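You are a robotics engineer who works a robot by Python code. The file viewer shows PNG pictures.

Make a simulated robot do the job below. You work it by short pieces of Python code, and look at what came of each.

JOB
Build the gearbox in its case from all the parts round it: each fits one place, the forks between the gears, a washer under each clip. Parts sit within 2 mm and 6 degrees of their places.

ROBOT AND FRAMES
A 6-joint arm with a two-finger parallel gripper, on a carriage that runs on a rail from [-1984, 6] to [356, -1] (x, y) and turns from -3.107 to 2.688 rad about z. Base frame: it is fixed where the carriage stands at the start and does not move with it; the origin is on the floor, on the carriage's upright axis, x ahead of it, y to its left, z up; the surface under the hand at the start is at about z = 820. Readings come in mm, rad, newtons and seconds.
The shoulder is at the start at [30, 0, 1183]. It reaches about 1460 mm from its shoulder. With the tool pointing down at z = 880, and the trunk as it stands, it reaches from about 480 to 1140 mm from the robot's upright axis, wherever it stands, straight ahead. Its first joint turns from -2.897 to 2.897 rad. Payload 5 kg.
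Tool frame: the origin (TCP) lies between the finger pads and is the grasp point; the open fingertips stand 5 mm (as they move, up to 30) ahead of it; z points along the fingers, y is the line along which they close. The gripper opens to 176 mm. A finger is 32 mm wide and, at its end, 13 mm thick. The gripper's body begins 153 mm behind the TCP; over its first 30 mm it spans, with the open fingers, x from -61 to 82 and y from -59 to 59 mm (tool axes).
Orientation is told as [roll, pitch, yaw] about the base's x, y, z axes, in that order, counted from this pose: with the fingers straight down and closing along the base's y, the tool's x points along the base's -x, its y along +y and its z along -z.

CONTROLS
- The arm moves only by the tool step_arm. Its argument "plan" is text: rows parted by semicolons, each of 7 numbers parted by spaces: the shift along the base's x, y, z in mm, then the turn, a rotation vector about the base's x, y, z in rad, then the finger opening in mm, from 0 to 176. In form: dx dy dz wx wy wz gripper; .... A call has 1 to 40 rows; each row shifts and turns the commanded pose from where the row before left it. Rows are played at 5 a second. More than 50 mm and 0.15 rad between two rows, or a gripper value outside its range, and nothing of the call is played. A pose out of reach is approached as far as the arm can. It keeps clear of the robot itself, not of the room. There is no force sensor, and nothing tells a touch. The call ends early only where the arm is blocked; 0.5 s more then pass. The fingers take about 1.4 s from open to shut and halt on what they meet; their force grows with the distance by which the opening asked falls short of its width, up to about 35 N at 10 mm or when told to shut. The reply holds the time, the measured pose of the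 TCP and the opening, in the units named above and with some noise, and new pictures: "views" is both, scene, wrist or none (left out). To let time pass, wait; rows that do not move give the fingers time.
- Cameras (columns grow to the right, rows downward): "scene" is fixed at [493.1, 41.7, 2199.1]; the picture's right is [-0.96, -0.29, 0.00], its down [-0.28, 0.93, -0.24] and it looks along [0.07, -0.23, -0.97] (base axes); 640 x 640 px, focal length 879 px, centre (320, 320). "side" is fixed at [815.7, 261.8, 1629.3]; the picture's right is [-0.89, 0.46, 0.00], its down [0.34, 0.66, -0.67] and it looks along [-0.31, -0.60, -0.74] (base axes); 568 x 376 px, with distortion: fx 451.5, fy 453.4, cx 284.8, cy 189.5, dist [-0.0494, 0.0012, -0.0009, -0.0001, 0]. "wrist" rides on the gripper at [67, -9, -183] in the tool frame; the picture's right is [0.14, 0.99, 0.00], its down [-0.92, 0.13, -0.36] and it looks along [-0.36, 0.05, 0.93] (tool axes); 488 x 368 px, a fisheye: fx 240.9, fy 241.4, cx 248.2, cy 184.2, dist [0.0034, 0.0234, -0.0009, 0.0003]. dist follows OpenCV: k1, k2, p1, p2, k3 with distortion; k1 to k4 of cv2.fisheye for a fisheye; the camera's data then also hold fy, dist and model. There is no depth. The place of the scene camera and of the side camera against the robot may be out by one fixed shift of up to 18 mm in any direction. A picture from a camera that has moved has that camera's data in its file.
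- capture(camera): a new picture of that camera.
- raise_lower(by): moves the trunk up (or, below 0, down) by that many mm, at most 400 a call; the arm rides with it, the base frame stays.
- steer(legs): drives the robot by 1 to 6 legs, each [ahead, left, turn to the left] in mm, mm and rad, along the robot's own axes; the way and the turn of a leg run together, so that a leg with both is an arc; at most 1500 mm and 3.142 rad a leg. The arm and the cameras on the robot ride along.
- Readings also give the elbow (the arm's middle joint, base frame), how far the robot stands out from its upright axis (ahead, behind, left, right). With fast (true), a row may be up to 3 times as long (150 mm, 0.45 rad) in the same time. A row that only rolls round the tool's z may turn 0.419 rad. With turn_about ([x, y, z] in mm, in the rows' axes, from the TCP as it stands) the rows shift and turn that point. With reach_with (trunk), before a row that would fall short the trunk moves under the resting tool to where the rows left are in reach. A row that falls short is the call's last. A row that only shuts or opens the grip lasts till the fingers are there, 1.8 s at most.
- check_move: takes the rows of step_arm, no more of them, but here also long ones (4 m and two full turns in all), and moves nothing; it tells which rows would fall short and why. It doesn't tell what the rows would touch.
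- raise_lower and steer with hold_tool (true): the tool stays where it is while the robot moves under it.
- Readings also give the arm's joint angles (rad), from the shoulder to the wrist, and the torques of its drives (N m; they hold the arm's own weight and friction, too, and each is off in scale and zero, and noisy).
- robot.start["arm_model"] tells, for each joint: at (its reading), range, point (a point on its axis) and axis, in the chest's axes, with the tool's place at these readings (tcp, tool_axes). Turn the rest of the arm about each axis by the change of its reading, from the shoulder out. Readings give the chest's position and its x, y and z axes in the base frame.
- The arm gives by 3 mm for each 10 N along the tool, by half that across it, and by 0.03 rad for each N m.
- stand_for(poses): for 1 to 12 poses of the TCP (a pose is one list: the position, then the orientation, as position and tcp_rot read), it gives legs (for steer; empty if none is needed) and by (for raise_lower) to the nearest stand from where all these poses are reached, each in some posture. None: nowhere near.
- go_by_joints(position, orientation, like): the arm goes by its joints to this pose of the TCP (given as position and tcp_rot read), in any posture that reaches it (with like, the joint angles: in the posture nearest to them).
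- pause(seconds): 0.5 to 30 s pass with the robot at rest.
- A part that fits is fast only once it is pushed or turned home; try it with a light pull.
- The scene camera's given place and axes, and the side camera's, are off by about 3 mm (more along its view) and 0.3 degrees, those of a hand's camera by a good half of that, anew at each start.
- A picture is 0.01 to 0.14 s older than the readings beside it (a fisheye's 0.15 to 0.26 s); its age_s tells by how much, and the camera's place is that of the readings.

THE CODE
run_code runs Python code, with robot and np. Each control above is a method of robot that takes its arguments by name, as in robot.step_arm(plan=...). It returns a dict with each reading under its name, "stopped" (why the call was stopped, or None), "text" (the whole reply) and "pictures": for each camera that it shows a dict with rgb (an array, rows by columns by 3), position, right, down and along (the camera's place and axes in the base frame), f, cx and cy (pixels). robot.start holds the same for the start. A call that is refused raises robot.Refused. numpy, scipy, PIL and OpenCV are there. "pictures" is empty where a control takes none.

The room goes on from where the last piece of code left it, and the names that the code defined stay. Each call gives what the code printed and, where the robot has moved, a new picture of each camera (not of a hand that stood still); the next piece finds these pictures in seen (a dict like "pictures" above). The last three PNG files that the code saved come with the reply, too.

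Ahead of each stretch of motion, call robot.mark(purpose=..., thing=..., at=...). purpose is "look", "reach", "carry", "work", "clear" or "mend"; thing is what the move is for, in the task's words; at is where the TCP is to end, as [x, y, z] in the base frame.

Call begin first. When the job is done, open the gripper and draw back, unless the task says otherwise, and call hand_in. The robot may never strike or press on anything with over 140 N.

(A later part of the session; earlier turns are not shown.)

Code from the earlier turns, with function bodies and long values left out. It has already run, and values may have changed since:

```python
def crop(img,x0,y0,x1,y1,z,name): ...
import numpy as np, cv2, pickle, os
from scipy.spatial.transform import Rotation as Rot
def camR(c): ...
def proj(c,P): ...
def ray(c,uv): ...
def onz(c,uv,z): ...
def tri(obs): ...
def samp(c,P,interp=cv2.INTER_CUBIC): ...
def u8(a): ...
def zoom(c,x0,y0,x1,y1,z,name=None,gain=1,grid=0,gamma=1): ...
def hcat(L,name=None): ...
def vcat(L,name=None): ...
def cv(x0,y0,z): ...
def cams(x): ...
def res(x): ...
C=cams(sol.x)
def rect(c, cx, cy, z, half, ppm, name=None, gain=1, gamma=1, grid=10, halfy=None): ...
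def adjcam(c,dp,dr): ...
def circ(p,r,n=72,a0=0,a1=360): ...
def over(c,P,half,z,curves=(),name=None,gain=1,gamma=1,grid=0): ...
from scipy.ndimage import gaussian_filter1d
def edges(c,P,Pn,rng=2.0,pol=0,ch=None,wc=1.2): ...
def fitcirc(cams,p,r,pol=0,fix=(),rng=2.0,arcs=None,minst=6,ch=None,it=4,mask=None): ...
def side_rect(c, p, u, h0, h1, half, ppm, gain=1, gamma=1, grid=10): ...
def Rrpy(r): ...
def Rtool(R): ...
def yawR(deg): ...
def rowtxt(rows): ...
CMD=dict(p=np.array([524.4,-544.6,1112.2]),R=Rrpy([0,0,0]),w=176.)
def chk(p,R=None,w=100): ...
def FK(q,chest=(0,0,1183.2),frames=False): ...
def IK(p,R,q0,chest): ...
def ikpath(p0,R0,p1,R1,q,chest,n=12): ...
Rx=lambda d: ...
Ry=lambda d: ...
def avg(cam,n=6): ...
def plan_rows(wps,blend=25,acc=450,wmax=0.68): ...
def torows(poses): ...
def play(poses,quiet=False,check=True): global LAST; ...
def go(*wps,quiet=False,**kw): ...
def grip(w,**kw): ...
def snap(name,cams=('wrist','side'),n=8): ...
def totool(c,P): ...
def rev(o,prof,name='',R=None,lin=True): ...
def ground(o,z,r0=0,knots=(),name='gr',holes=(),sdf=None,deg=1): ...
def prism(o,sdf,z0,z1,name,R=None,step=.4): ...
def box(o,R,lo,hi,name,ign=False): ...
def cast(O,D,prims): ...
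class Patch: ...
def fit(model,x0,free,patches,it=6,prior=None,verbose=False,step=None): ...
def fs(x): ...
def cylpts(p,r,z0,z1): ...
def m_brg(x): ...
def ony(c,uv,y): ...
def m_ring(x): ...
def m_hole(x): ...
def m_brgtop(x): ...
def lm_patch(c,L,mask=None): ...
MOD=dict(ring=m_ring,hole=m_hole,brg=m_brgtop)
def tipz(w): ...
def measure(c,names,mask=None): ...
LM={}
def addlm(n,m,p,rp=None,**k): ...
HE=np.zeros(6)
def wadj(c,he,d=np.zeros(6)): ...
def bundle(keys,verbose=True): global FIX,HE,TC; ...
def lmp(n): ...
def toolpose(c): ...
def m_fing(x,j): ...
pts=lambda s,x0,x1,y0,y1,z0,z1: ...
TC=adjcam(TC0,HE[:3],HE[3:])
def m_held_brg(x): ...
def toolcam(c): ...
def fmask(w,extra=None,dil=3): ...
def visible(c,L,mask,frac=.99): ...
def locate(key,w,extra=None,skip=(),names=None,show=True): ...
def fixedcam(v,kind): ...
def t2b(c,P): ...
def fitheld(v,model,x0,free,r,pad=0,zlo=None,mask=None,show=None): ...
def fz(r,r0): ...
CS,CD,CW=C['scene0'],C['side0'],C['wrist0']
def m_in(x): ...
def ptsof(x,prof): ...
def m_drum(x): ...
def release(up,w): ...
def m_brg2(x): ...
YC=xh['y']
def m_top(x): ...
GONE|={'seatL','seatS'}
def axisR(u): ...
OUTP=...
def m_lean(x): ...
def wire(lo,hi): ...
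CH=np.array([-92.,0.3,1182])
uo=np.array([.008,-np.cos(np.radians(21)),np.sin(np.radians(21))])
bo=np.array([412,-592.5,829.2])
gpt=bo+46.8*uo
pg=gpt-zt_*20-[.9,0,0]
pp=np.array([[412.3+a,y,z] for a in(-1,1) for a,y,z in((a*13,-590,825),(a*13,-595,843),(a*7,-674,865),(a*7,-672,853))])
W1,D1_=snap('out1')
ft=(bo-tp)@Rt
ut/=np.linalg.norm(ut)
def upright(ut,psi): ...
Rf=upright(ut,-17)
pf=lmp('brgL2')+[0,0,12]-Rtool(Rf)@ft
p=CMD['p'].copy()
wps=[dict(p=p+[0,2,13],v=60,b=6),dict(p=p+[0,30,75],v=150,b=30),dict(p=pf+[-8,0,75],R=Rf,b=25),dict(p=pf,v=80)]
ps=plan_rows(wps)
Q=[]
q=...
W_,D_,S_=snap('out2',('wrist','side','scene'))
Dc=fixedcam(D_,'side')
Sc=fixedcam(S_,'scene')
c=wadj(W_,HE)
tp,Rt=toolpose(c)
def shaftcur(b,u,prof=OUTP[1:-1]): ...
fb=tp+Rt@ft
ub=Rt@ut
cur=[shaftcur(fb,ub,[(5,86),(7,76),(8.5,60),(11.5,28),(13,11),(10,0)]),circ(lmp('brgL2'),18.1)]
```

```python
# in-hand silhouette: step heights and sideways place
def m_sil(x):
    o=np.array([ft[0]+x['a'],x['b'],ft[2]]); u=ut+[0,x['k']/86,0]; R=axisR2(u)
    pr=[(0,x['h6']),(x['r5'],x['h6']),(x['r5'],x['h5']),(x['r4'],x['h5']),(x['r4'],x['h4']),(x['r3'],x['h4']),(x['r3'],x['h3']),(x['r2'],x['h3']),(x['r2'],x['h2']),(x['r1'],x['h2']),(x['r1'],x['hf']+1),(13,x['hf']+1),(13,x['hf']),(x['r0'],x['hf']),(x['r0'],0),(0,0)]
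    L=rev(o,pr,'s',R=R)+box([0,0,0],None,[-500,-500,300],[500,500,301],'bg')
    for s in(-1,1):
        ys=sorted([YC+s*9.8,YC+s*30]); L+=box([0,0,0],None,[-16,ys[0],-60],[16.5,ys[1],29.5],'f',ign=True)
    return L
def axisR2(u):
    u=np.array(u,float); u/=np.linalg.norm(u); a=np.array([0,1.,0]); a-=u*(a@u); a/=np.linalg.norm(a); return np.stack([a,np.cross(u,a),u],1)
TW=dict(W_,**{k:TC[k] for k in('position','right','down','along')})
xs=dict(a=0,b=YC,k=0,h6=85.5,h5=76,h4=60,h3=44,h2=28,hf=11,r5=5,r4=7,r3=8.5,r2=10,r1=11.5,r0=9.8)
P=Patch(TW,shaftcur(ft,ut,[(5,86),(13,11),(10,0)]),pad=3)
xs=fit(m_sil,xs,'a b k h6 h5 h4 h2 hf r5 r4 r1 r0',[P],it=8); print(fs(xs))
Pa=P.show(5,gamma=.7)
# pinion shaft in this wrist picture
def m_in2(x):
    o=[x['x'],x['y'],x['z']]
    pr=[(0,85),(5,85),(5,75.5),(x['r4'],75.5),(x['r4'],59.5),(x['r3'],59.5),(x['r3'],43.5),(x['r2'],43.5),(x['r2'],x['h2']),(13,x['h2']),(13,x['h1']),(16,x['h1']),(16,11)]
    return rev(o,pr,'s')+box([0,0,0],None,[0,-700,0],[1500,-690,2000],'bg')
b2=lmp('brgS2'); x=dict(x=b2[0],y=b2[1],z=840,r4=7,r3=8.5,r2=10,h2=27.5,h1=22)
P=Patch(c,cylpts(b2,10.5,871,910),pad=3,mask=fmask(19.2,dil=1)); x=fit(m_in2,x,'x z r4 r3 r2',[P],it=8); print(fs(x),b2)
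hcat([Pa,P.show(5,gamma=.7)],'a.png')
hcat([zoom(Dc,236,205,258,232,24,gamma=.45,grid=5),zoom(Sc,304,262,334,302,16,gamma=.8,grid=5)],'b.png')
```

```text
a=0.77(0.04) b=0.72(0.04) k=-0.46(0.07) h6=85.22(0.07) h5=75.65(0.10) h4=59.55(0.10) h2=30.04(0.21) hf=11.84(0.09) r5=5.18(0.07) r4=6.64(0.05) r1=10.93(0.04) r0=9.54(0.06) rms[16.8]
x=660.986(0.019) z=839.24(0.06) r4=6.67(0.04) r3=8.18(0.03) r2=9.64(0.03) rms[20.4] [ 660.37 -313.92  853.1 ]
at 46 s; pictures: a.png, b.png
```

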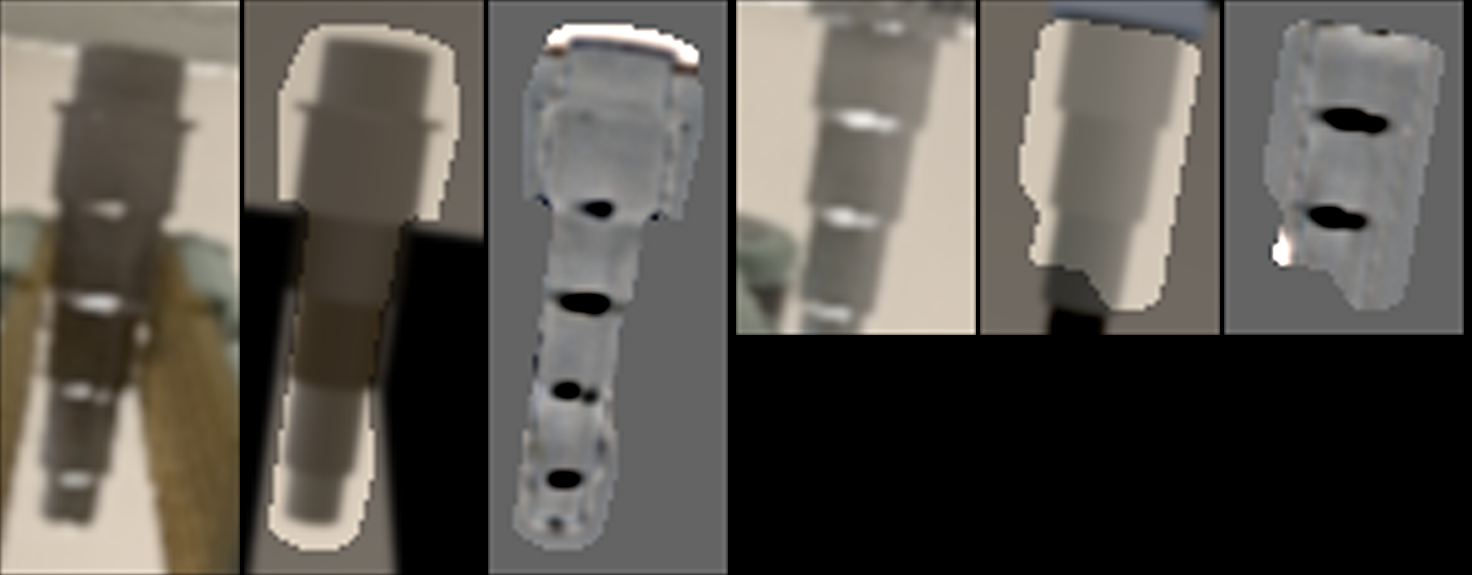

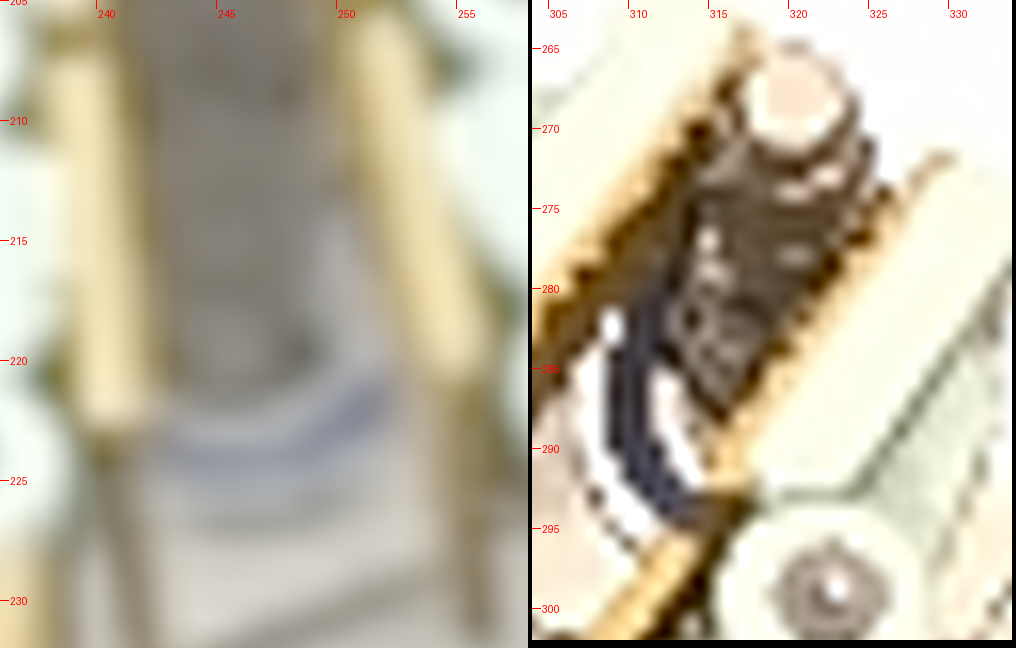

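```python
zf=866.3; b1=lmp('brgL2')
for k,rr in((Sc,1.5),(Dc,1.5)):
    p0=onz(Sc,(320.3,268.2),zf+85.2); print(fitcirc([k],p0,4.8,pol=-1 if k is Sc else 0,fix='z',rng=rr))
pt=onz(Sc,(320.3,268.2),zf+85.2)
# flange edge
for a0,a1 in((25,70),):
    P_=circ([606,-314,zf+12.8],13,10,a0,a1); e,n,st=edges(Sc,P_,circ([606,-314,zf+12.8],14,10,a0,a1),2,1)
    Q=onz(Sc,e,zf+12.3); print(np.c_[e,st,np.hypot(Q[:,0]-606,Q[:,1]+314),np.degrees(np.arctan2(Q[:,1]+314,Q[:,0]-606))])
cur=[circ([606,-314,zf+12.8],13),circ([606,-314,zf+28],11.3),circ(b1,10.2),circ([606,-314,zf],9.8),circ([606,-314,zf+85.2],5)]
hcat([over(Sc,[606,-314,890],17,18,cur),over(Dc,[606,-314,890],21,15,cur,gamma=.45)],'a.png')
# the same leaning shaft, refitted with its known sizes
OUTP=[(0,85.2),(5,85.2),(5,75.6),(6.8,75.6),(6.8,59.6),(8.3,59.6),(8.3,43.6),(9.8,43.6),(9.8,27.6),(11.2,27.6),(11.2,12.8),(13,12.8),(13,11.8),(9.7,11.8),(9.7,0),(0,0)]
def m_lean(x):
    u=[x['ux']/80,-np.cos(x['e']/80),np.sin(x['e']/80)]; R=axisR(u); o=np.array([x['x'],x['y'],x['z']])-40*R[:,2]
    return rev(o,OUTP,'s',R=R)+box([0,0,0],None,[307,x['yb'],810],[507,-204,827.4],'board')+box([0,0,0],None,[200,-700,700],[900,x['yw'],1000],'wall')+ground([413,-630],819.8,deg=2)
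Ps=[Patch(k,pp,pad=2) for k in(CS,CD,C['wrist_in0'],C['wrist_in1'],CW,C['wrist1'])]
x=fit(m_lean,dict(x=412,y=-630,z=843,e=29,ux=0,yb=-593.5,yw=-675),'x y z e ux yb yw',Ps,it=12); print(fs(x),np.degrees(x['e']/80))
```

```text
(array([ 605.34, -313.89,  951.5 ,    4.35]), 0.14, 71)
(array([ 606.41, -313.01,  951.5 ,    4.69]), 0.15, 68)
[[313.58 282.79  32.3    9.89  23.16]
 [311.65 283.88  34.95  13.13  29.39]
 [312.23 284.44  61.24  12.49  34.32]
 [312.57 285.03 121.41  12.33  39.3 ]
 [312.95 285.59 170.93  12.16  44.28]
 [313.3  286.15 179.67  12.14  49.29]
 [313.62 286.75 138.71  12.29  54.36]
 [314.   287.33 119.44  12.43  59.42]
 [313.46 289.01 117.54  14.95  64.92]
 [313.88 289.73 142.34  15.43  69.61]]
x=409.62(0.08) y=-630.24(0.12) z=843.66(0.20) e=30.41(0.34) ux=4.97(0.18) yb=-592.51(0.09) yw=-673.44(0.26) rms[18.0, 4.0, 11.6, 11.2, 3.6, 4.3] 21.782413243949062
at 46 s; pictures: a.png
```

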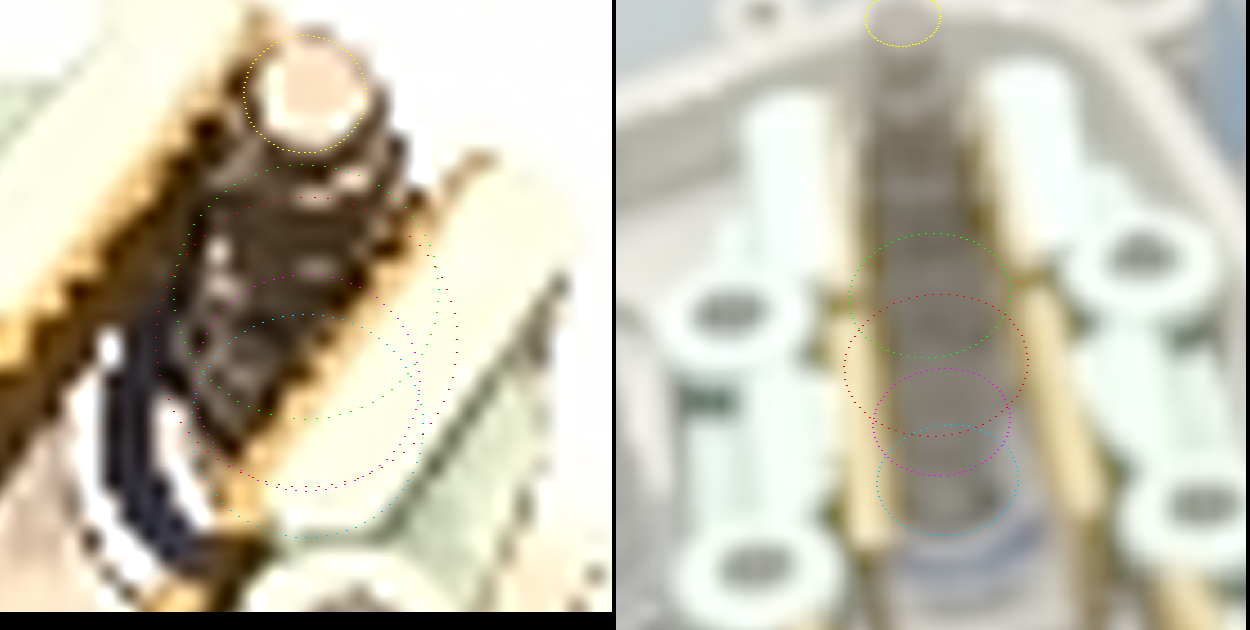

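```python
r0=LAST; p=CMD['p']+[0.1,0.3,0]
r=go(dict(p=p+[0,0,-9],v=40),dict(p=p+[0,0,-16],v=14)); f=fz(r,r0); print('force',f)
if f<4.5:
    robot.mark(purpose="work",thing="output shaft",at=list(p-[0,0,24]))
    r=go(dict(p=p+[0,0,-26],v=16)); print('force',fz(r,r0))
W_,D_,S_=snap('out3',('wrist','side','scene')); Dc=fixedcam(D_,'side'); Sc=fixedcam(S_,'scene')
zoom(W_,200,90,360,230,7,'a.png',gamma=.7,grid=10)
```

```text
t 47.5 cmd [ 611.05 -295.24  900.75] err [ 2.2 -0.2  0.8] rot(mrad) [ 2. -2.  5.] w 19.2 tq [-1.65, -73.58, 0.23, -4.81, -0.22, 4.19, 0.07] chest z 1182.0
force 3.198565667284332
t 48.5 cmd [ 611.05 -295.24  890.75] err [ 0.5 -0.6  4.5] rot(mrad) [-4. -1.  2.] w 19.2 tq [-1.24, -66.97, 0.65, -3.87, 1.27, 0.94, -0.29] chest z 1182.1
force 13.158015769618624
at 49 s; pictures: scene, wrist, side, a.png
```

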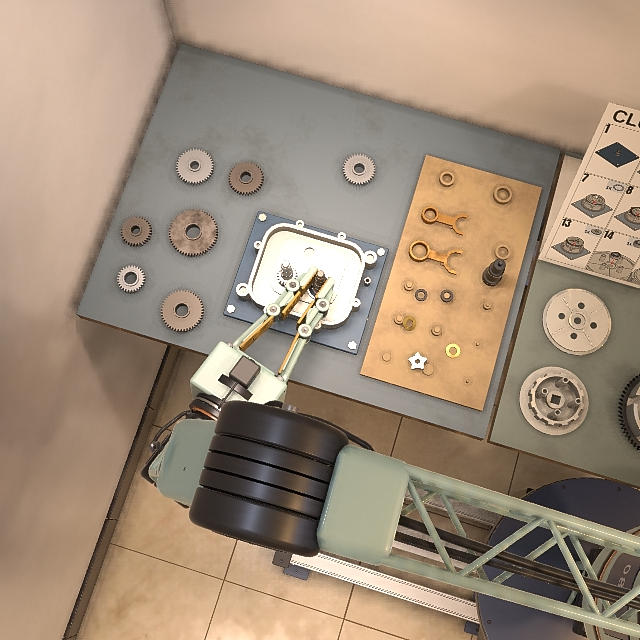

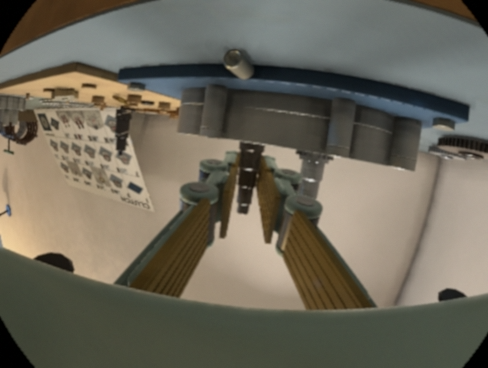

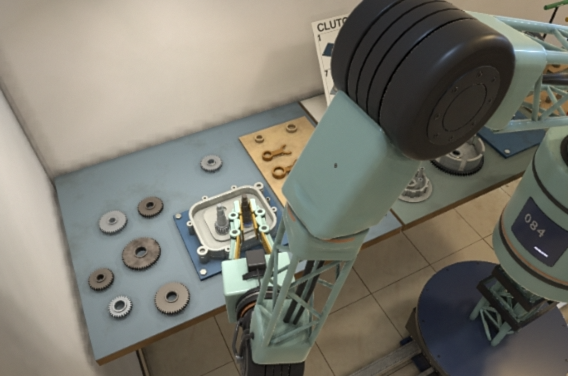

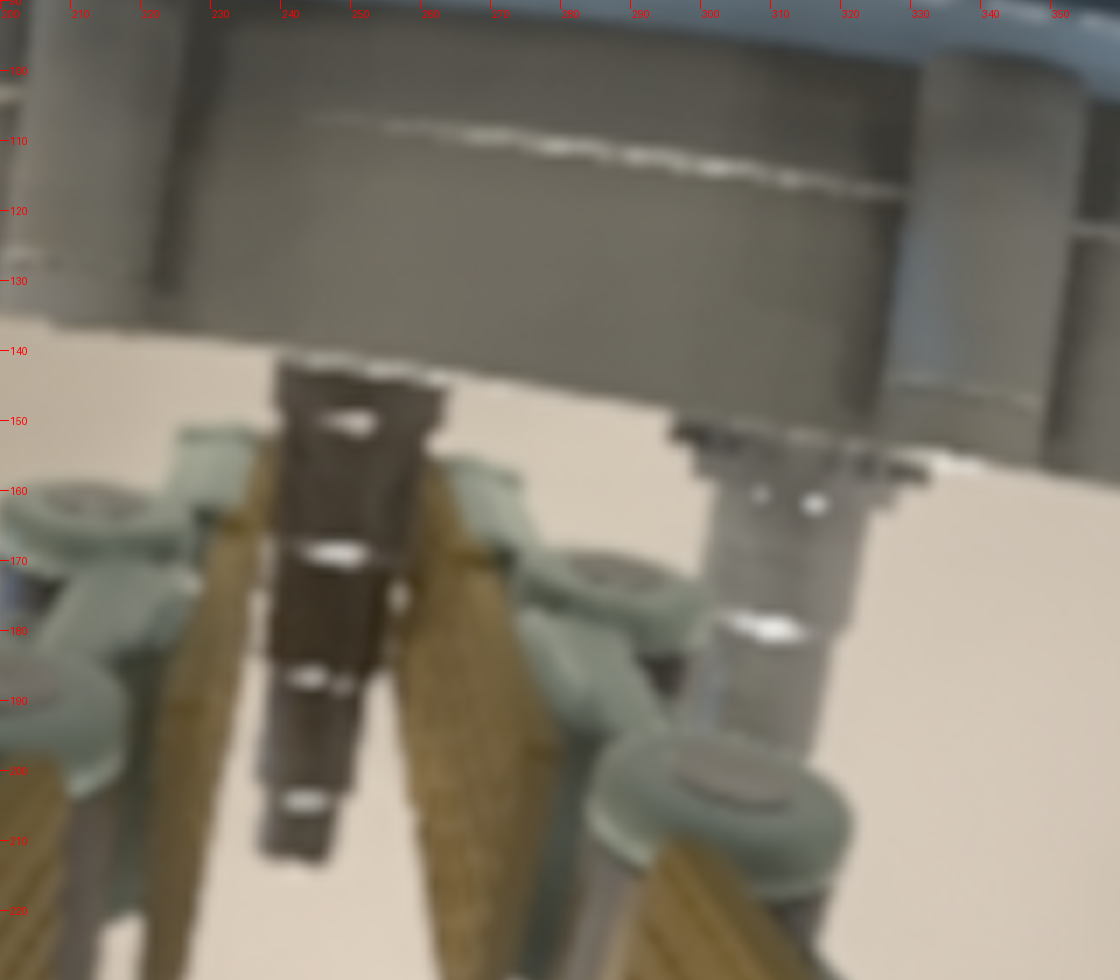

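```python
robot.mark(purpose="clear",thing="output shaft",at=[620,-265,905])
release(3.8,26); p=CMD['p'].copy(); zt_=Rtool(CMD['R'])[:,2]
g=lmp('g1'); Rg=yawR(0)
wps=[dict(p=p-zt_*34+[0,0,2],v=90,b=12),dict(p=p-zt_*42+[0,0,65],v=160,b=25),dict(p=[g[0]-1,g[1]-.6,945],R=Rg,w=94,b=30),dict(p=[g[0]-1,g[1]-.6,885],v=110)]
ps=plan_rows(wps); q=np.array(LAST['joint angles']); Q=[]
for a,R,w in ps: q,e,m=IK(a,R,q,CH); Q.append([*a,*q[[0,1,3,4,5,6]],m,w])
print(np.array(Q)[::3])
play(ps[:4]); robot.mark(purpose="reach",thing="first gear of the output shaft (52 teeth)",at=[g[0],g[1],853]); play(ps[4:])
W_,D_,S_=snap('g1a',('wrist','side','scene')); Dc=fixedcam(D_,'side'); Sc=fixedcam(S_,'scene')
c=locate('wrist_g1a',94,skip=('brgS2','brgL2','seatD','boss1','s3','B'))
```

```text
[[ 613.51 -287.21  896.54   -0.03    1.16    1.74   -1.21    1.48    2.91    0.09   26.  ]
 [ 622.39 -258.25  944.99   -0.07    1.1     1.74   -1.17    1.51    2.86    0.14   26.  ]
 [ 651.28 -268.3   963.92   -0.06    0.99    1.84   -1.29    1.33    2.66    0.34   94.  ]
 [ 689.48 -285.44  959.95    0.      0.89    1.91   -1.43    1.04    2.38    0.62   94.  ]
 [ 727.68 -302.58  955.98    0.1     0.8     1.9    -1.43    0.73    1.97    0.67   94.  ]
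 [ 765.88 -319.71  952.      0.22    0.78    1.78   -1.      0.49    1.16    0.79   94.  ]
 [ 804.08 -336.85  948.03    0.32    0.84    1.53   -0.25    0.62    0.09    1.03   94.  ]
 [ 832.11 -349.42  932.53    0.37    0.96    1.27   -0.01    0.91   -0.36    1.1    94.  ]
 [ 833.21 -349.92  885.      0.37    1.01    1.27    0.      0.86   -0.37    1.05   94.  ]]
t 50.6 cmd [ 622.39 -258.25  944.99] err [-0.1  1.  -0.4] rot(mrad) [ 4. -3.  7.] w 25.7 tq [-3.23, -73.93, 0.68, -8.01, -0.98, 3.49, -0.19] chest z 1182.6
t 55.2 cmd [ 833.21 -349.92  885.  ] err [-0.3 -0.8 -0.9] rot(mrad) [ 4. -1. -1.] w 94.3 tq [-4.81, -80.43, -2.1, -20.9, -0.12, 0.2, 0.14] chest z 1182.6
wrist_g1a resid A(-0.1,0.7) C(-0.2,-0.0) boss2(0.2,-0.1) s5(0.5,-0.3) s6(0.3,0.2) g1(-0.2,-0.2) g2(-0.0,-0.5) g4(-0.0,0.4) g6(0.5,0.2)
  tcp-cmd seen [-0.14 -2.07  1.05] rot [ 3.8 -0.4 -3.3]  read [-0.31 -0.78 -0.9 ]  campose [-0.64 -2.04 -1.73]
at 55 s; pictures: scene, wrist, side
```

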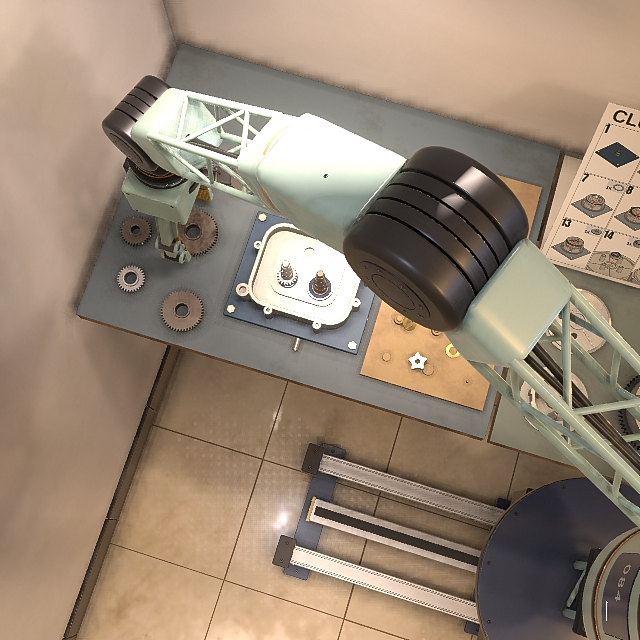

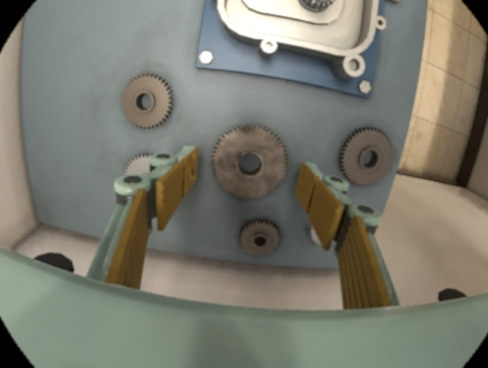

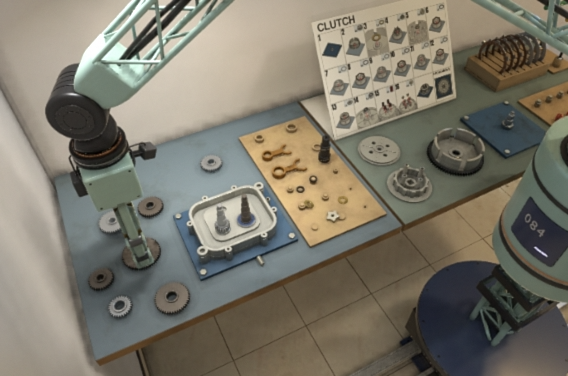

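```python
lib11=r'''
def gear_sdf(N,ph,m=1.5):
    Rp=N*m/2
    def f(x,y):
        r=np.hypot(x,y); a=np.abs((np.arctan2(y,x)-ph+np.pi/N)%(2*np.pi/N)-np.pi/N)*Rp   # arc from tooth middle
        flank=(a-(np.pi*m/4-.1)+(r-Rp)*.364)*.94
        return np.minimum(r-(Rp-1.25*m),np.maximum(flank,r-Rp-m))
    return f
def m_gear(x):
    """z: top of hub ; hh: hub height ; t: face width ; ph: tooth phase as arc length on the pitch circle"""
    N=x['N']; o=np.array([x['x'],x['y'],x['z']]); g=gear_sdf(N,x['ph']/(N*.75)); ri=x['ri']
    L=rev(o,[(0,-x['hh']-x['t']),(ri,-x['hh']-x['t']),(ri,0),(x['rh'],0),(x['rh'],-x['hh'])],'h')
    L+=prism(o,lambda a,b:np.maximum(g(a,b),ri+.5-np.hypot(a,b)),-x['hh']-x['t'],-x['hh'],'g')
    return L+ground(o,x['z']-x['hh']-x['t']-x.get('air',0),ri,[(N*.75-2,2),(N*.75,6)],deg=2)
def phase(c,p,N,dr=(-.8,0,.8),mask=None,arc=None):
    """angle of a tooth's middle (rad), supposing teeth brighter than gaps; and the strength"""
    a=np.linspace(0,2*np.pi,N*12,endpoint=False); tot=0
    for d in dr:
        R=N*.75+d; P=np.stack([p[0]+R*np.cos(a),p[1]+R*np.sin(a),np.full_like(a,p[2])],-1); v=samp(c,P[None])[0].mean(1)
        v=v-gaussian_filter1d(v,8,mode='wrap'); w=np.ones_like(v)
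        if mask is not None: u=np.round(proj(c,P)).astype(int); w=mask[np.clip(u[:,1],0,367),np.clip(u[:,0],0,487)]*1.
        if arc is not None: w=w*(np.abs((a-np.radians(arc[0])+np.pi)%(2*np.pi)-np.pi)<np.radians(arc[1]))
        tot=tot+(v*w*np.exp(1j*N*a)).sum()/max(w.sum(),1)
    return np.angle(tot)/N,abs(tot)/len(dr)*2
'''
open('lib11.py','w').write(lib11); exec(lib11)
for nm,b in(('in',lmp('brgS2')),('out',lmp('brgL2'))):
    Ps=[Patch(k,circ([b[0],b[1],928],5,20),pad=2) for k in(Sc,Dc)]
    x=fit(m_top,dict(x=b[0],y=b[1],z=928,ro=5,h=9.6,r2=6.8),'x y z',Ps); print(nm,fs(x),b)
GN=dict(g1=52,g2=44,g3=40,g4=37,g5=35,g6=32,g7=28)
for k,N in GN.items():
    print(k,[(n,round(phase(CS,lmp(k)-[0,0,3.8],n)[1])) for n in range(N-2,N+3)], [(n,round(phase(c,lmp(k)-[0,0,3.8],n)[1])) for n in range(N-1,N+2)] if k in('g1','g2','g4') else '')
print('pinion',[(n,np.round(phase(Sc,lmp('brgS2')+[0,0,14],n),3)) for n in range(18,23)])
xg=dict(x=lmp('g1')[0],y=lmp('g1')[1],z=834,hh=4,t=10,ri=11.9,rh=14.5,N=52); xg['ph']=phase(CS,lmp('g1')-[0,0,3.8],52)[0]*39
Ps=[Patch(k,cylpts(lmp('g1'),41,820,831),pad=2) for k in(c,CD)]
xg=fit(m_gear,xg,'x y hh t ri rh ph',Ps); print(fs(xg),phase(CS,lmp('g1')-[0,0,3.8],52)[0]*39)
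hcat([Ps[0].show(4),over(Sc,lmp('brgS2')+[-27,0,14],35,6,[circ(lmp('brgS2')+[0,0,14],15)])],'a.png')
cur=[np.linspace([xw,-673,820],[xw,-673,1400],80) for xw in(972,985)]+[np.linspace([xw,-673,820],[xw,-165,820],80) for xw in(972,985)]
hcat([over(CS,[975,-673,900],50,5,cur),over(CD,[975,-673,900],50,5,cur),over(c,[975,-600,850],50,5,cur)],'b.png')
```

```text
in x=660.18(0.11) y=-313.28(0.18) z=928.48(0.45) rms[25.8, 16.6] [ 660.37 -313.92  853.1 ]
out x=605.99(0.12) y=-314.00(0.22) z=928.50(0.57) rms[23.1, 8.1] [ 605.97 -313.87  853.1 ]
g1 [(50, 2), (51, 32), (52, 37), (53, 3), (54, 10)] [(51, 4), (52, 4), (53, 2)]
g2 [(42, 3), (43, 28), (44, 54), (45, 4), (46, 10)] [(43, 5), (44, 5), (45, 2)]
g3 [(38, 3), (39, 22), (40, 58), (41, 3), (42, 2)] 
g4 [(35, 5), (36, 18), (37, 34), (38, 10), (39, 2)] [(36, 7), (37, 12), (38, 6)]
g5 [(33, 3), (34, 25), (35, 53), (36, 7), (37, 2)] 
g6 [(30, 4), (31, 20), (32, 36), (33, 7), (34, 5)] 
g7 [(26, 3), (27, 21), (28, 74), (29, 5), (30, 6)] 
pinion [(18, array([-0.04, 19.66])), (19, array([-0.11, 32.69])), (20, array([ 0.  , 52.67])), (21, array([ 0.09, 24.48])), (22, array([-0.1 ,  8.14]))]
x=834.34(0.06) y=-349.46(0.06) hh=2.96(0.19) t=10.24(0.43) ri=11.47(0.08) rh=17.51(0.21) ph=-1.21(0.09) rms[8.3, 7.9] -1.0154019598960902
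at 55 s; pictures: a.png, b.png
```

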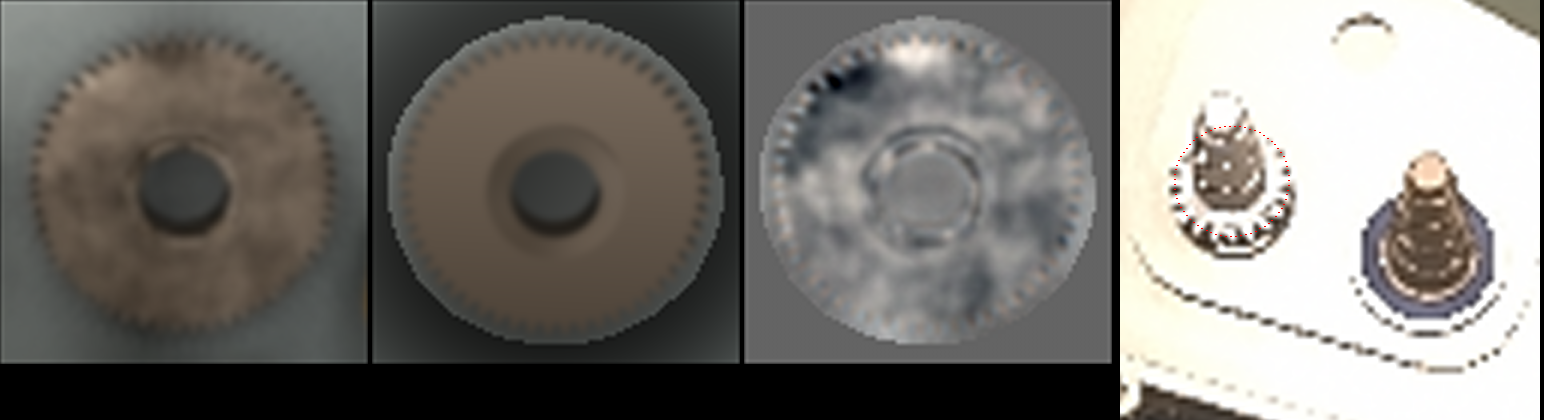

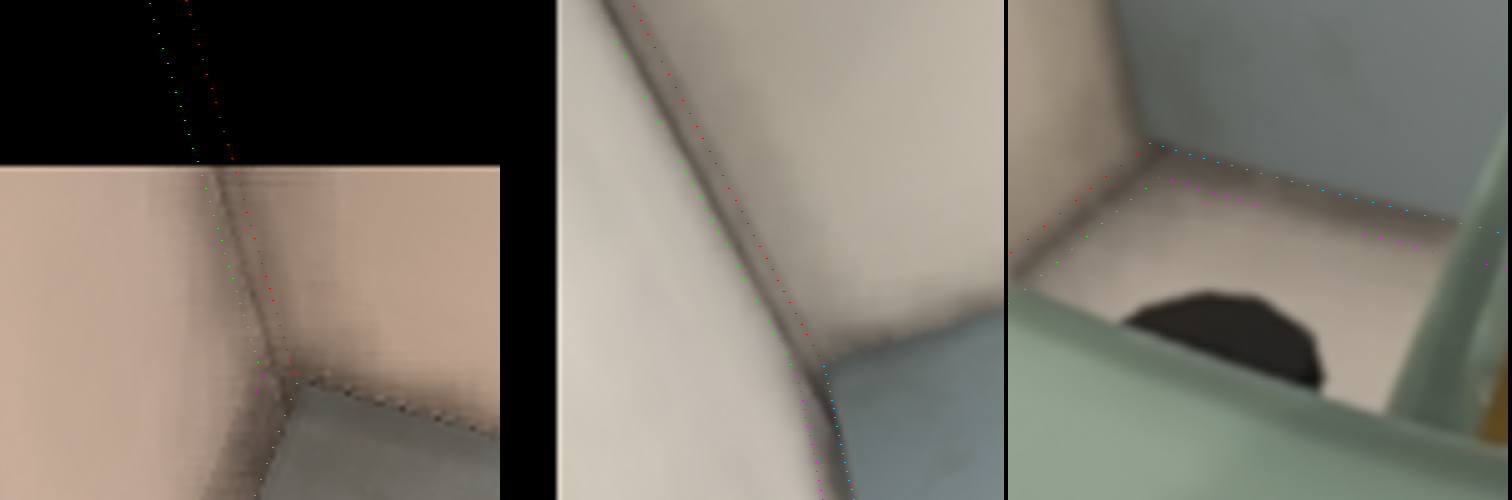

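```python
go(dict(p=[CMD['p'][0]+1.1,CMD['p'][1]+1.5,852.8],v=80)); grip(70)
W1,=snap('g1b',('wrist',)); ex=cylpts([0,0,0],42,19,33)
c=locate('wrist_g1b',81,ex,skip=('brgS2','brgL2','seatD','boss1','s3','B','g1'))
def m_gear_in(x):
    N=x['N']; o=np.array([x['x'],x['y'],x['z']]); g=gear_sdf(N,x['ph']/(N*.75)); ri=x['ri']
    L=rev(o,[(0,-x['hh']-x['t']),(ri,-x['hh']-x['t']),(ri,0),(x['rh'],0),(x['rh'],-x['hh'])],'h')
    L+=rev(o,[(x['rh'],-x['hh']+.01),(N*.75-4,-x['hh']+.01)],'face')
    L+=prism(o,lambda a,b:np.maximum(g(a,b),ri+.5-np.hypot(a,b)),-x['hh']-x['t'],-x['hh'],'g')
    return L+ground(o,x['z']-x['hh']-x['t'],ri,[(N*.75-2,2),(N*.75,6)],deg=2)
RI=dict(g1=11.7,g2=10.2,g3=7.2,g4=8.7,g5=8.7,g6=7.2,g7=10.2)
def heldgear(v,k,zb,w,show='a.png'):
    N=GN[k]; tc=toolcam(v); m=fmask(w,dil=1)
    x=dict(x=0,y=YC,z=zb,ri=RI[k],d=14)
    xb=fitheld(v,m_hole,x,'x y ri',RI[k]+1.7); print('bore',fs(xb))
    x=dict(x=xb['x'],y=xb['y'],z=zb,hh=3.5,t=10.3,ri=xb['ri'],rh=RI[k]+3,N=N)
    P=Patch(tc,cylpts([x['x'],x['y'],0],N*.75+1.5,zb-13,zb-3.5),pad=1,mask=m); sc=[]
    for ph in np.arange(8)*4.712/8: P.solve(m_gear_in(dict(x,ph=ph)),first=True); sc.append(P.sig)
    x['ph']=np.argmin(sc)*4.712/8; x=fit(m_gear_in,x,'x y ph',[P]); print('gear',fs(x),np.round(sc,1))
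    if show: P.show(4).save(show)
    return xb,x
zb=833.9-toolpose(c)[0][2]; print(zb); xb,xh=heldgear(W1,'g1',zb,81)
# pinion phase
def m_pin(x):
    o=np.array([x['x'],x['y'],x['z']]); g=gear_sdf(20,x['ph']/15)
    return prism(o,g,-10,0,'g')+rev(o,[(0,61),(5,61),(5,51),(6.8,51),(6.8,35),(8.3,35),(8.3,19),(9.8,19),(9.8,3),(13,3),(13,0)],'s')+rev(o,[(0,-14),(10.2,-14),(13.6,-14),(16,-14),(16,-20)],'b')+ground(o,846.8,16)
b2=lmp('brgS2'); Ps=[Patch(k,cylpts(b2,16.5,857,867.5),pad=1) for k in(Sc,Dc)]
for ph in(0,1.2,-1.2): x=fit(m_pin,dict(x=b2[0],y=b2[1],z=867,ph=ph),'ph z',Ps); print('pinion',fs(x))
vcat([P.show(8) for P in Ps],'b.png')
```

```text
t 56.2 cmd [ 834.31 -348.42  852.8 ] err [ 1.2 -0.9 -0.1] rot(mrad) [ 3. -2. -1.] w 94.3 tq [-2.39, -80.43, 0.56, -19.09, -0.1, 0.34, -0.1] chest z 1182.6
t 57.0 cmd [ 834.31 -348.42  852.8 ] err [ 1.1 -0.9  0.2] rot(mrad) [-0. -1. -5.] w 75.7 tq [-3.62, -79.76, -0.53, -18.69, 0.03, 0.46, -0.25] chest z 1182.6
wrist_g1b resid A(-0.1,0.5) C(-0.4,0.2) boss2(0.1,-0.0) s6(0.3,0.2) g2(-0.1,-0.3) g4(0.0,-0.0) g6(0.2,0.0)
  tcp-cmd seen [ 0.38 -0.98 -0.38] rot [ 1.5 -0.2 -3.4]  read [ 1.09 -0.88  0.2 ]  campose [-1.16 -0.27 -1.23]
-18.517511468589078
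bore x=-0.62(0.05) y=0.56(0.05) ri=11.89(0.04) rms[3.3]
gear x=-0.47(0.05) y=0.40(0.05) ph=3.64(0.06) rms[8.3] [5.3 5.3 5.3 5.3 5.3 5.2 5.1 5.2]
pinion ph=0.03(0.07) z=866.95(0.17) rms[35.4, 7.9]
pinion ph=0.04(0.07) z=866.95(0.17) rms[35.3, 7.9]
pinion ph=0.03(0.07) z=866.93(0.18) rms[35.4, 7.9]
at 57 s; pictures: scene, wrist, side, a.png, b.png
```

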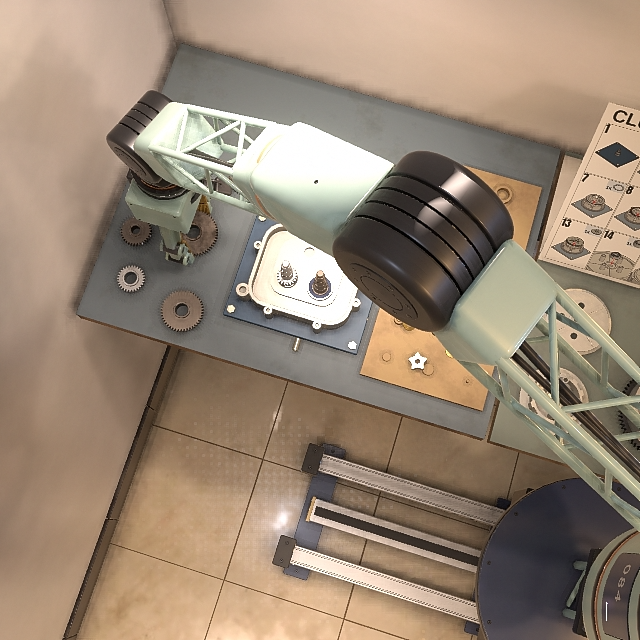

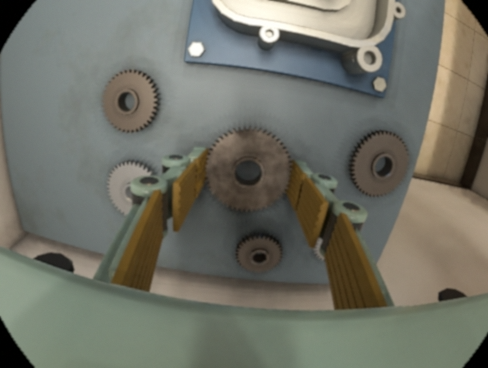

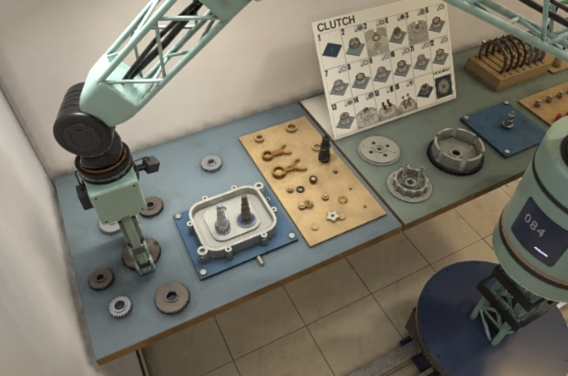

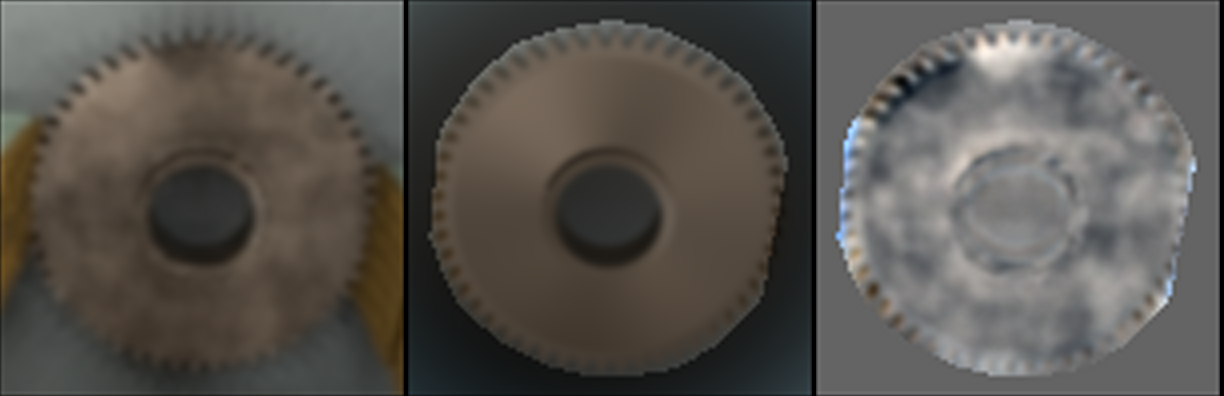

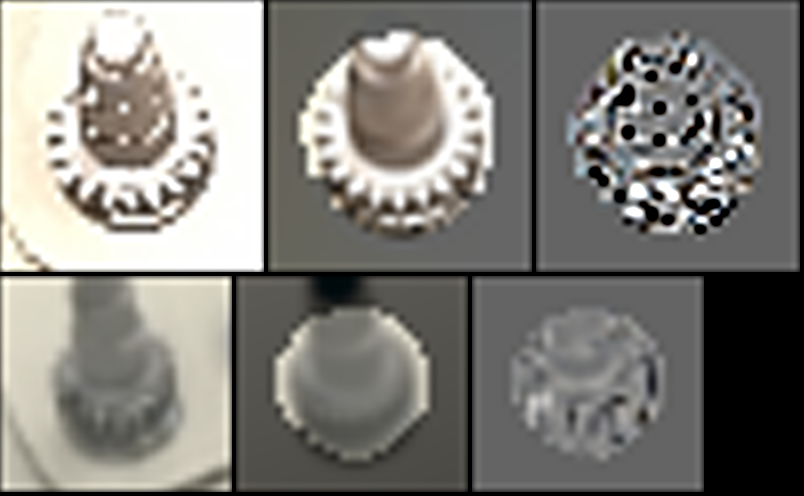

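```python
addlm('topO','top',[606.0,-313.95,928.4],ro=5,h=9.6,r2=6.8); addlm('topI','top',[660.3,-313.7,928.4],ro=5,h=9.6,r2=6.8); MOD['top']=m_top
_lp=lm_patch
def lm_patch(c,L,mask=None):
    if L['m']=='top': x=L['x']; return Patch(c,circ([x['x'],x['y'],x['z']],5,20),pad=2,mask=mask)
    return _lp(c,L,mask)
GONE|={'g1','brgS2','brgL2'}
held=np.array([(xb['x']+xh['x'])/2,(xb['y']+xh['y'])/2,zb-13.8]); AX=dict(O=np.array([606.0,-313.9]),I=np.array([660.35,-313.8]))
psi=np.degrees((2.33-xh['ph'])/39)+.2; Rg=yawR(psi); print(psi)
p=np.r_[AX['O'],874]-Rg.apply(held)-[.9,0,0]
robot.mark(purpose="carry",thing="first gear of the output shaft (52 teeth)",at=[p[0],p[1],893])
go(dict(p=[CMD['p'][0],CMD['p'][1],900],v=150,b=25),dict(p=[760,-335,978],b=30),dict(p=[p[0],p[1],978],R=Rg,b=8),dict(p=[p[0],p[1],965],v=70),dict(p=p,v=70))
W_,D_=snap('g1c'); Dc=fixedcam(D_,'side')
c=locate('wrist_g1c',76,ex,skip=('seatD',))
hb=t2b(c,held); print('gear bottom - axis',hb-np.r_[AX['O'],0])
x=fit(m_top,LM['topO']['x'],'x y',[lm_patch(c,LM['topO'])]); print('top',fs(x))
cur=[circ(hb+[0,0,13.8],11.7),circ(lmp('topO'),5),circ(hb+[0,0,10.3],39)]
hcat([over(c,hb+[0,0,20],60,6,cur),over(Dc,hb+[0,0,15],30,10,cur)],'a.png')
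```

```text
-1.7185075652305193
t 60.5 cmd [ 605.63 -314.4   906.32] err [0.4 0.5 0.7] rot(mrad) [1. 2. 1.] w 75.7 tq [-1.8, -67.13, 0.24, -13.78, -0.01, 0.16, -0.21] chest z 1182.6
wrist_g1c resid sock1(0.3,0.3) B(-0.6,0.1) C(-0.3,-0.1) D(-0.1,-0.0) boss1(-0.0,-0.3) boss2(-0.5,-0.2) s3(0.3,0.8) s6(0.3,-0.3) g2(-0.0,-0.2) g5(0.0,-0.3) topI(0.1,0.1)
  tcp-cmd seen [-0.7   0.48 -0.04] rot [3.  2.4 1.8]  read [0.37 0.5  0.68]  campose [-0.97 -0.29 -0.62]
gear bottom - axis [ -1.68   0.57 873.96]
top x=605.60(0.08) y=-314.10(0.08) rms[3.2]
at 60 s; pictures: scene, wrist, side, a.png
```

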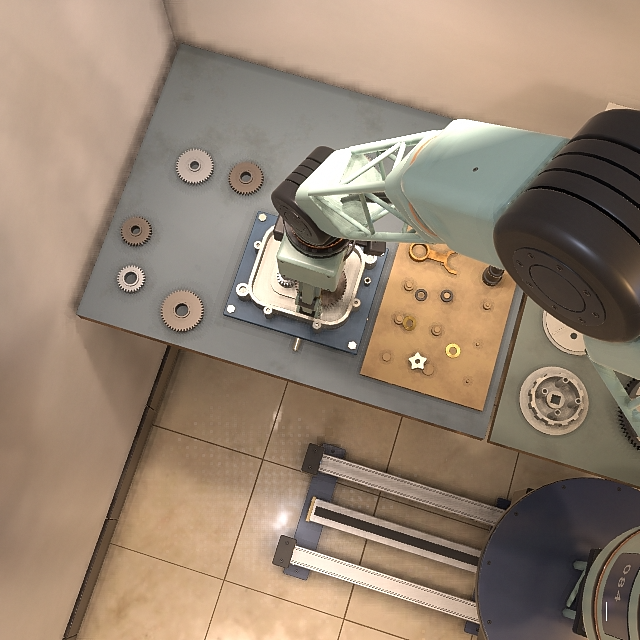

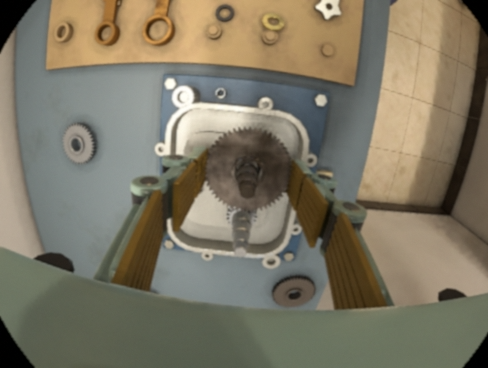

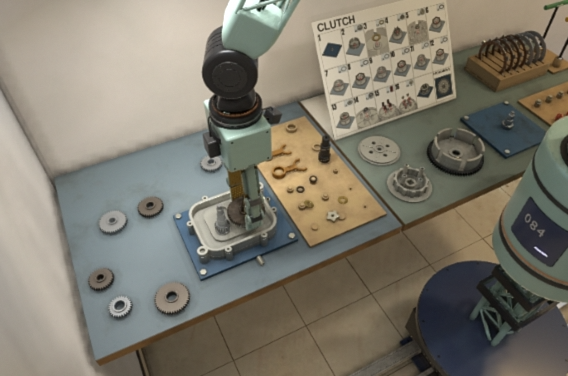

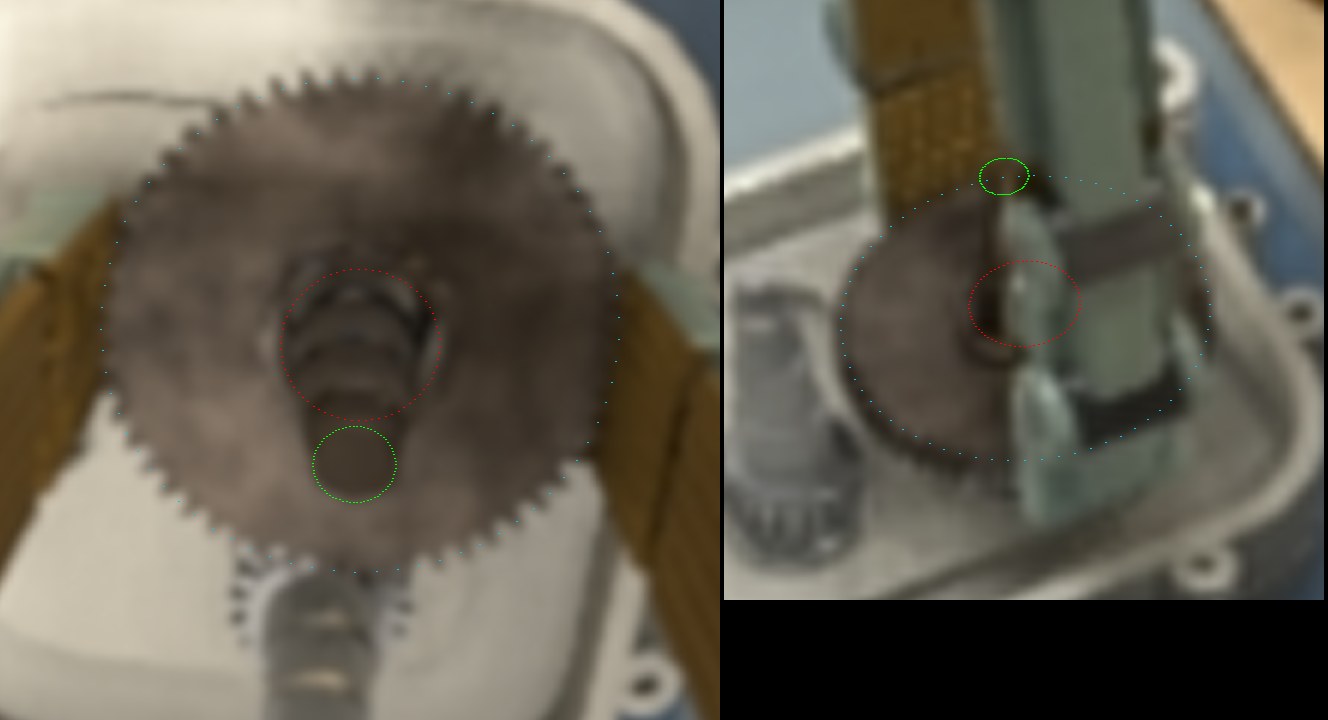

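```python
r0=LAST; p=CMD['p']+[1.45,-.65,0]
r=go(dict(p=p+[0,0,-1],v=20),dict(p=p+[0,0,-6.5],v=14)); f=fz(r,r0); print('force',f)
if f<4.5:
    r=go(dict(p=p+[0,0,-13.5],v=18)); print('force',fz(r,r0))
W_,D_=snap('g1d'); c=locate('wrist_g1d',76,ex,skip=('seatD',))
hb=t2b(c,held); print('gear bottom - axis',hb-np.r_[AX['O'],0])
over(c,hb+[25,0,10],50,8,[circ(hb+[0,0,10.3],39)],name='a.png',gamma=.7)
```

```text
t 61.4 cmd [ 607.08 -315.05  899.82] err [ 0.9 -2.2 -0.5] rot(mrad) [5. 1. 2.] w 75.7 tq [-3.31, -66.86, -1.24, -16.14, -0.45, 0.28, 0.28] chest z 1182.5
force -0.679271668791493
t 62.6 cmd [ 607.08 -315.05  892.82] err [ 0.7 -0.3  2.5] rot(mrad) [1. 2. 3.] w 75.7 tq [-4.37, -66.59, -0.78, -14.83, 0.14, 0.4, -0.17] chest z 1182.6
force 0.20810218466881378
wrist_g1d resid sock1(0.3,0.3) B(-0.6,0.1) C(-0.0,-0.3) D(-0.1,0.0) boss1(-0.0,-0.4) boss2(-0.7,-0.4) s3(-0.2,0.0) s6(-0.3,-0.2) g2(0.1,-0.1) g5(-0.0,-0.1) topI(0.1,0.2)
  tcp-cmd seen [-0.22  0.16  1.02] rot [2.8 2.2 1. ]  read [ 0.72 -0.25  2.48]  campose [-0.77 -0.35  1.14]
gear bottom - axis [  0.25  -0.4  861.52]
at 63 s; pictures: scene, wrist, side, a.png
```

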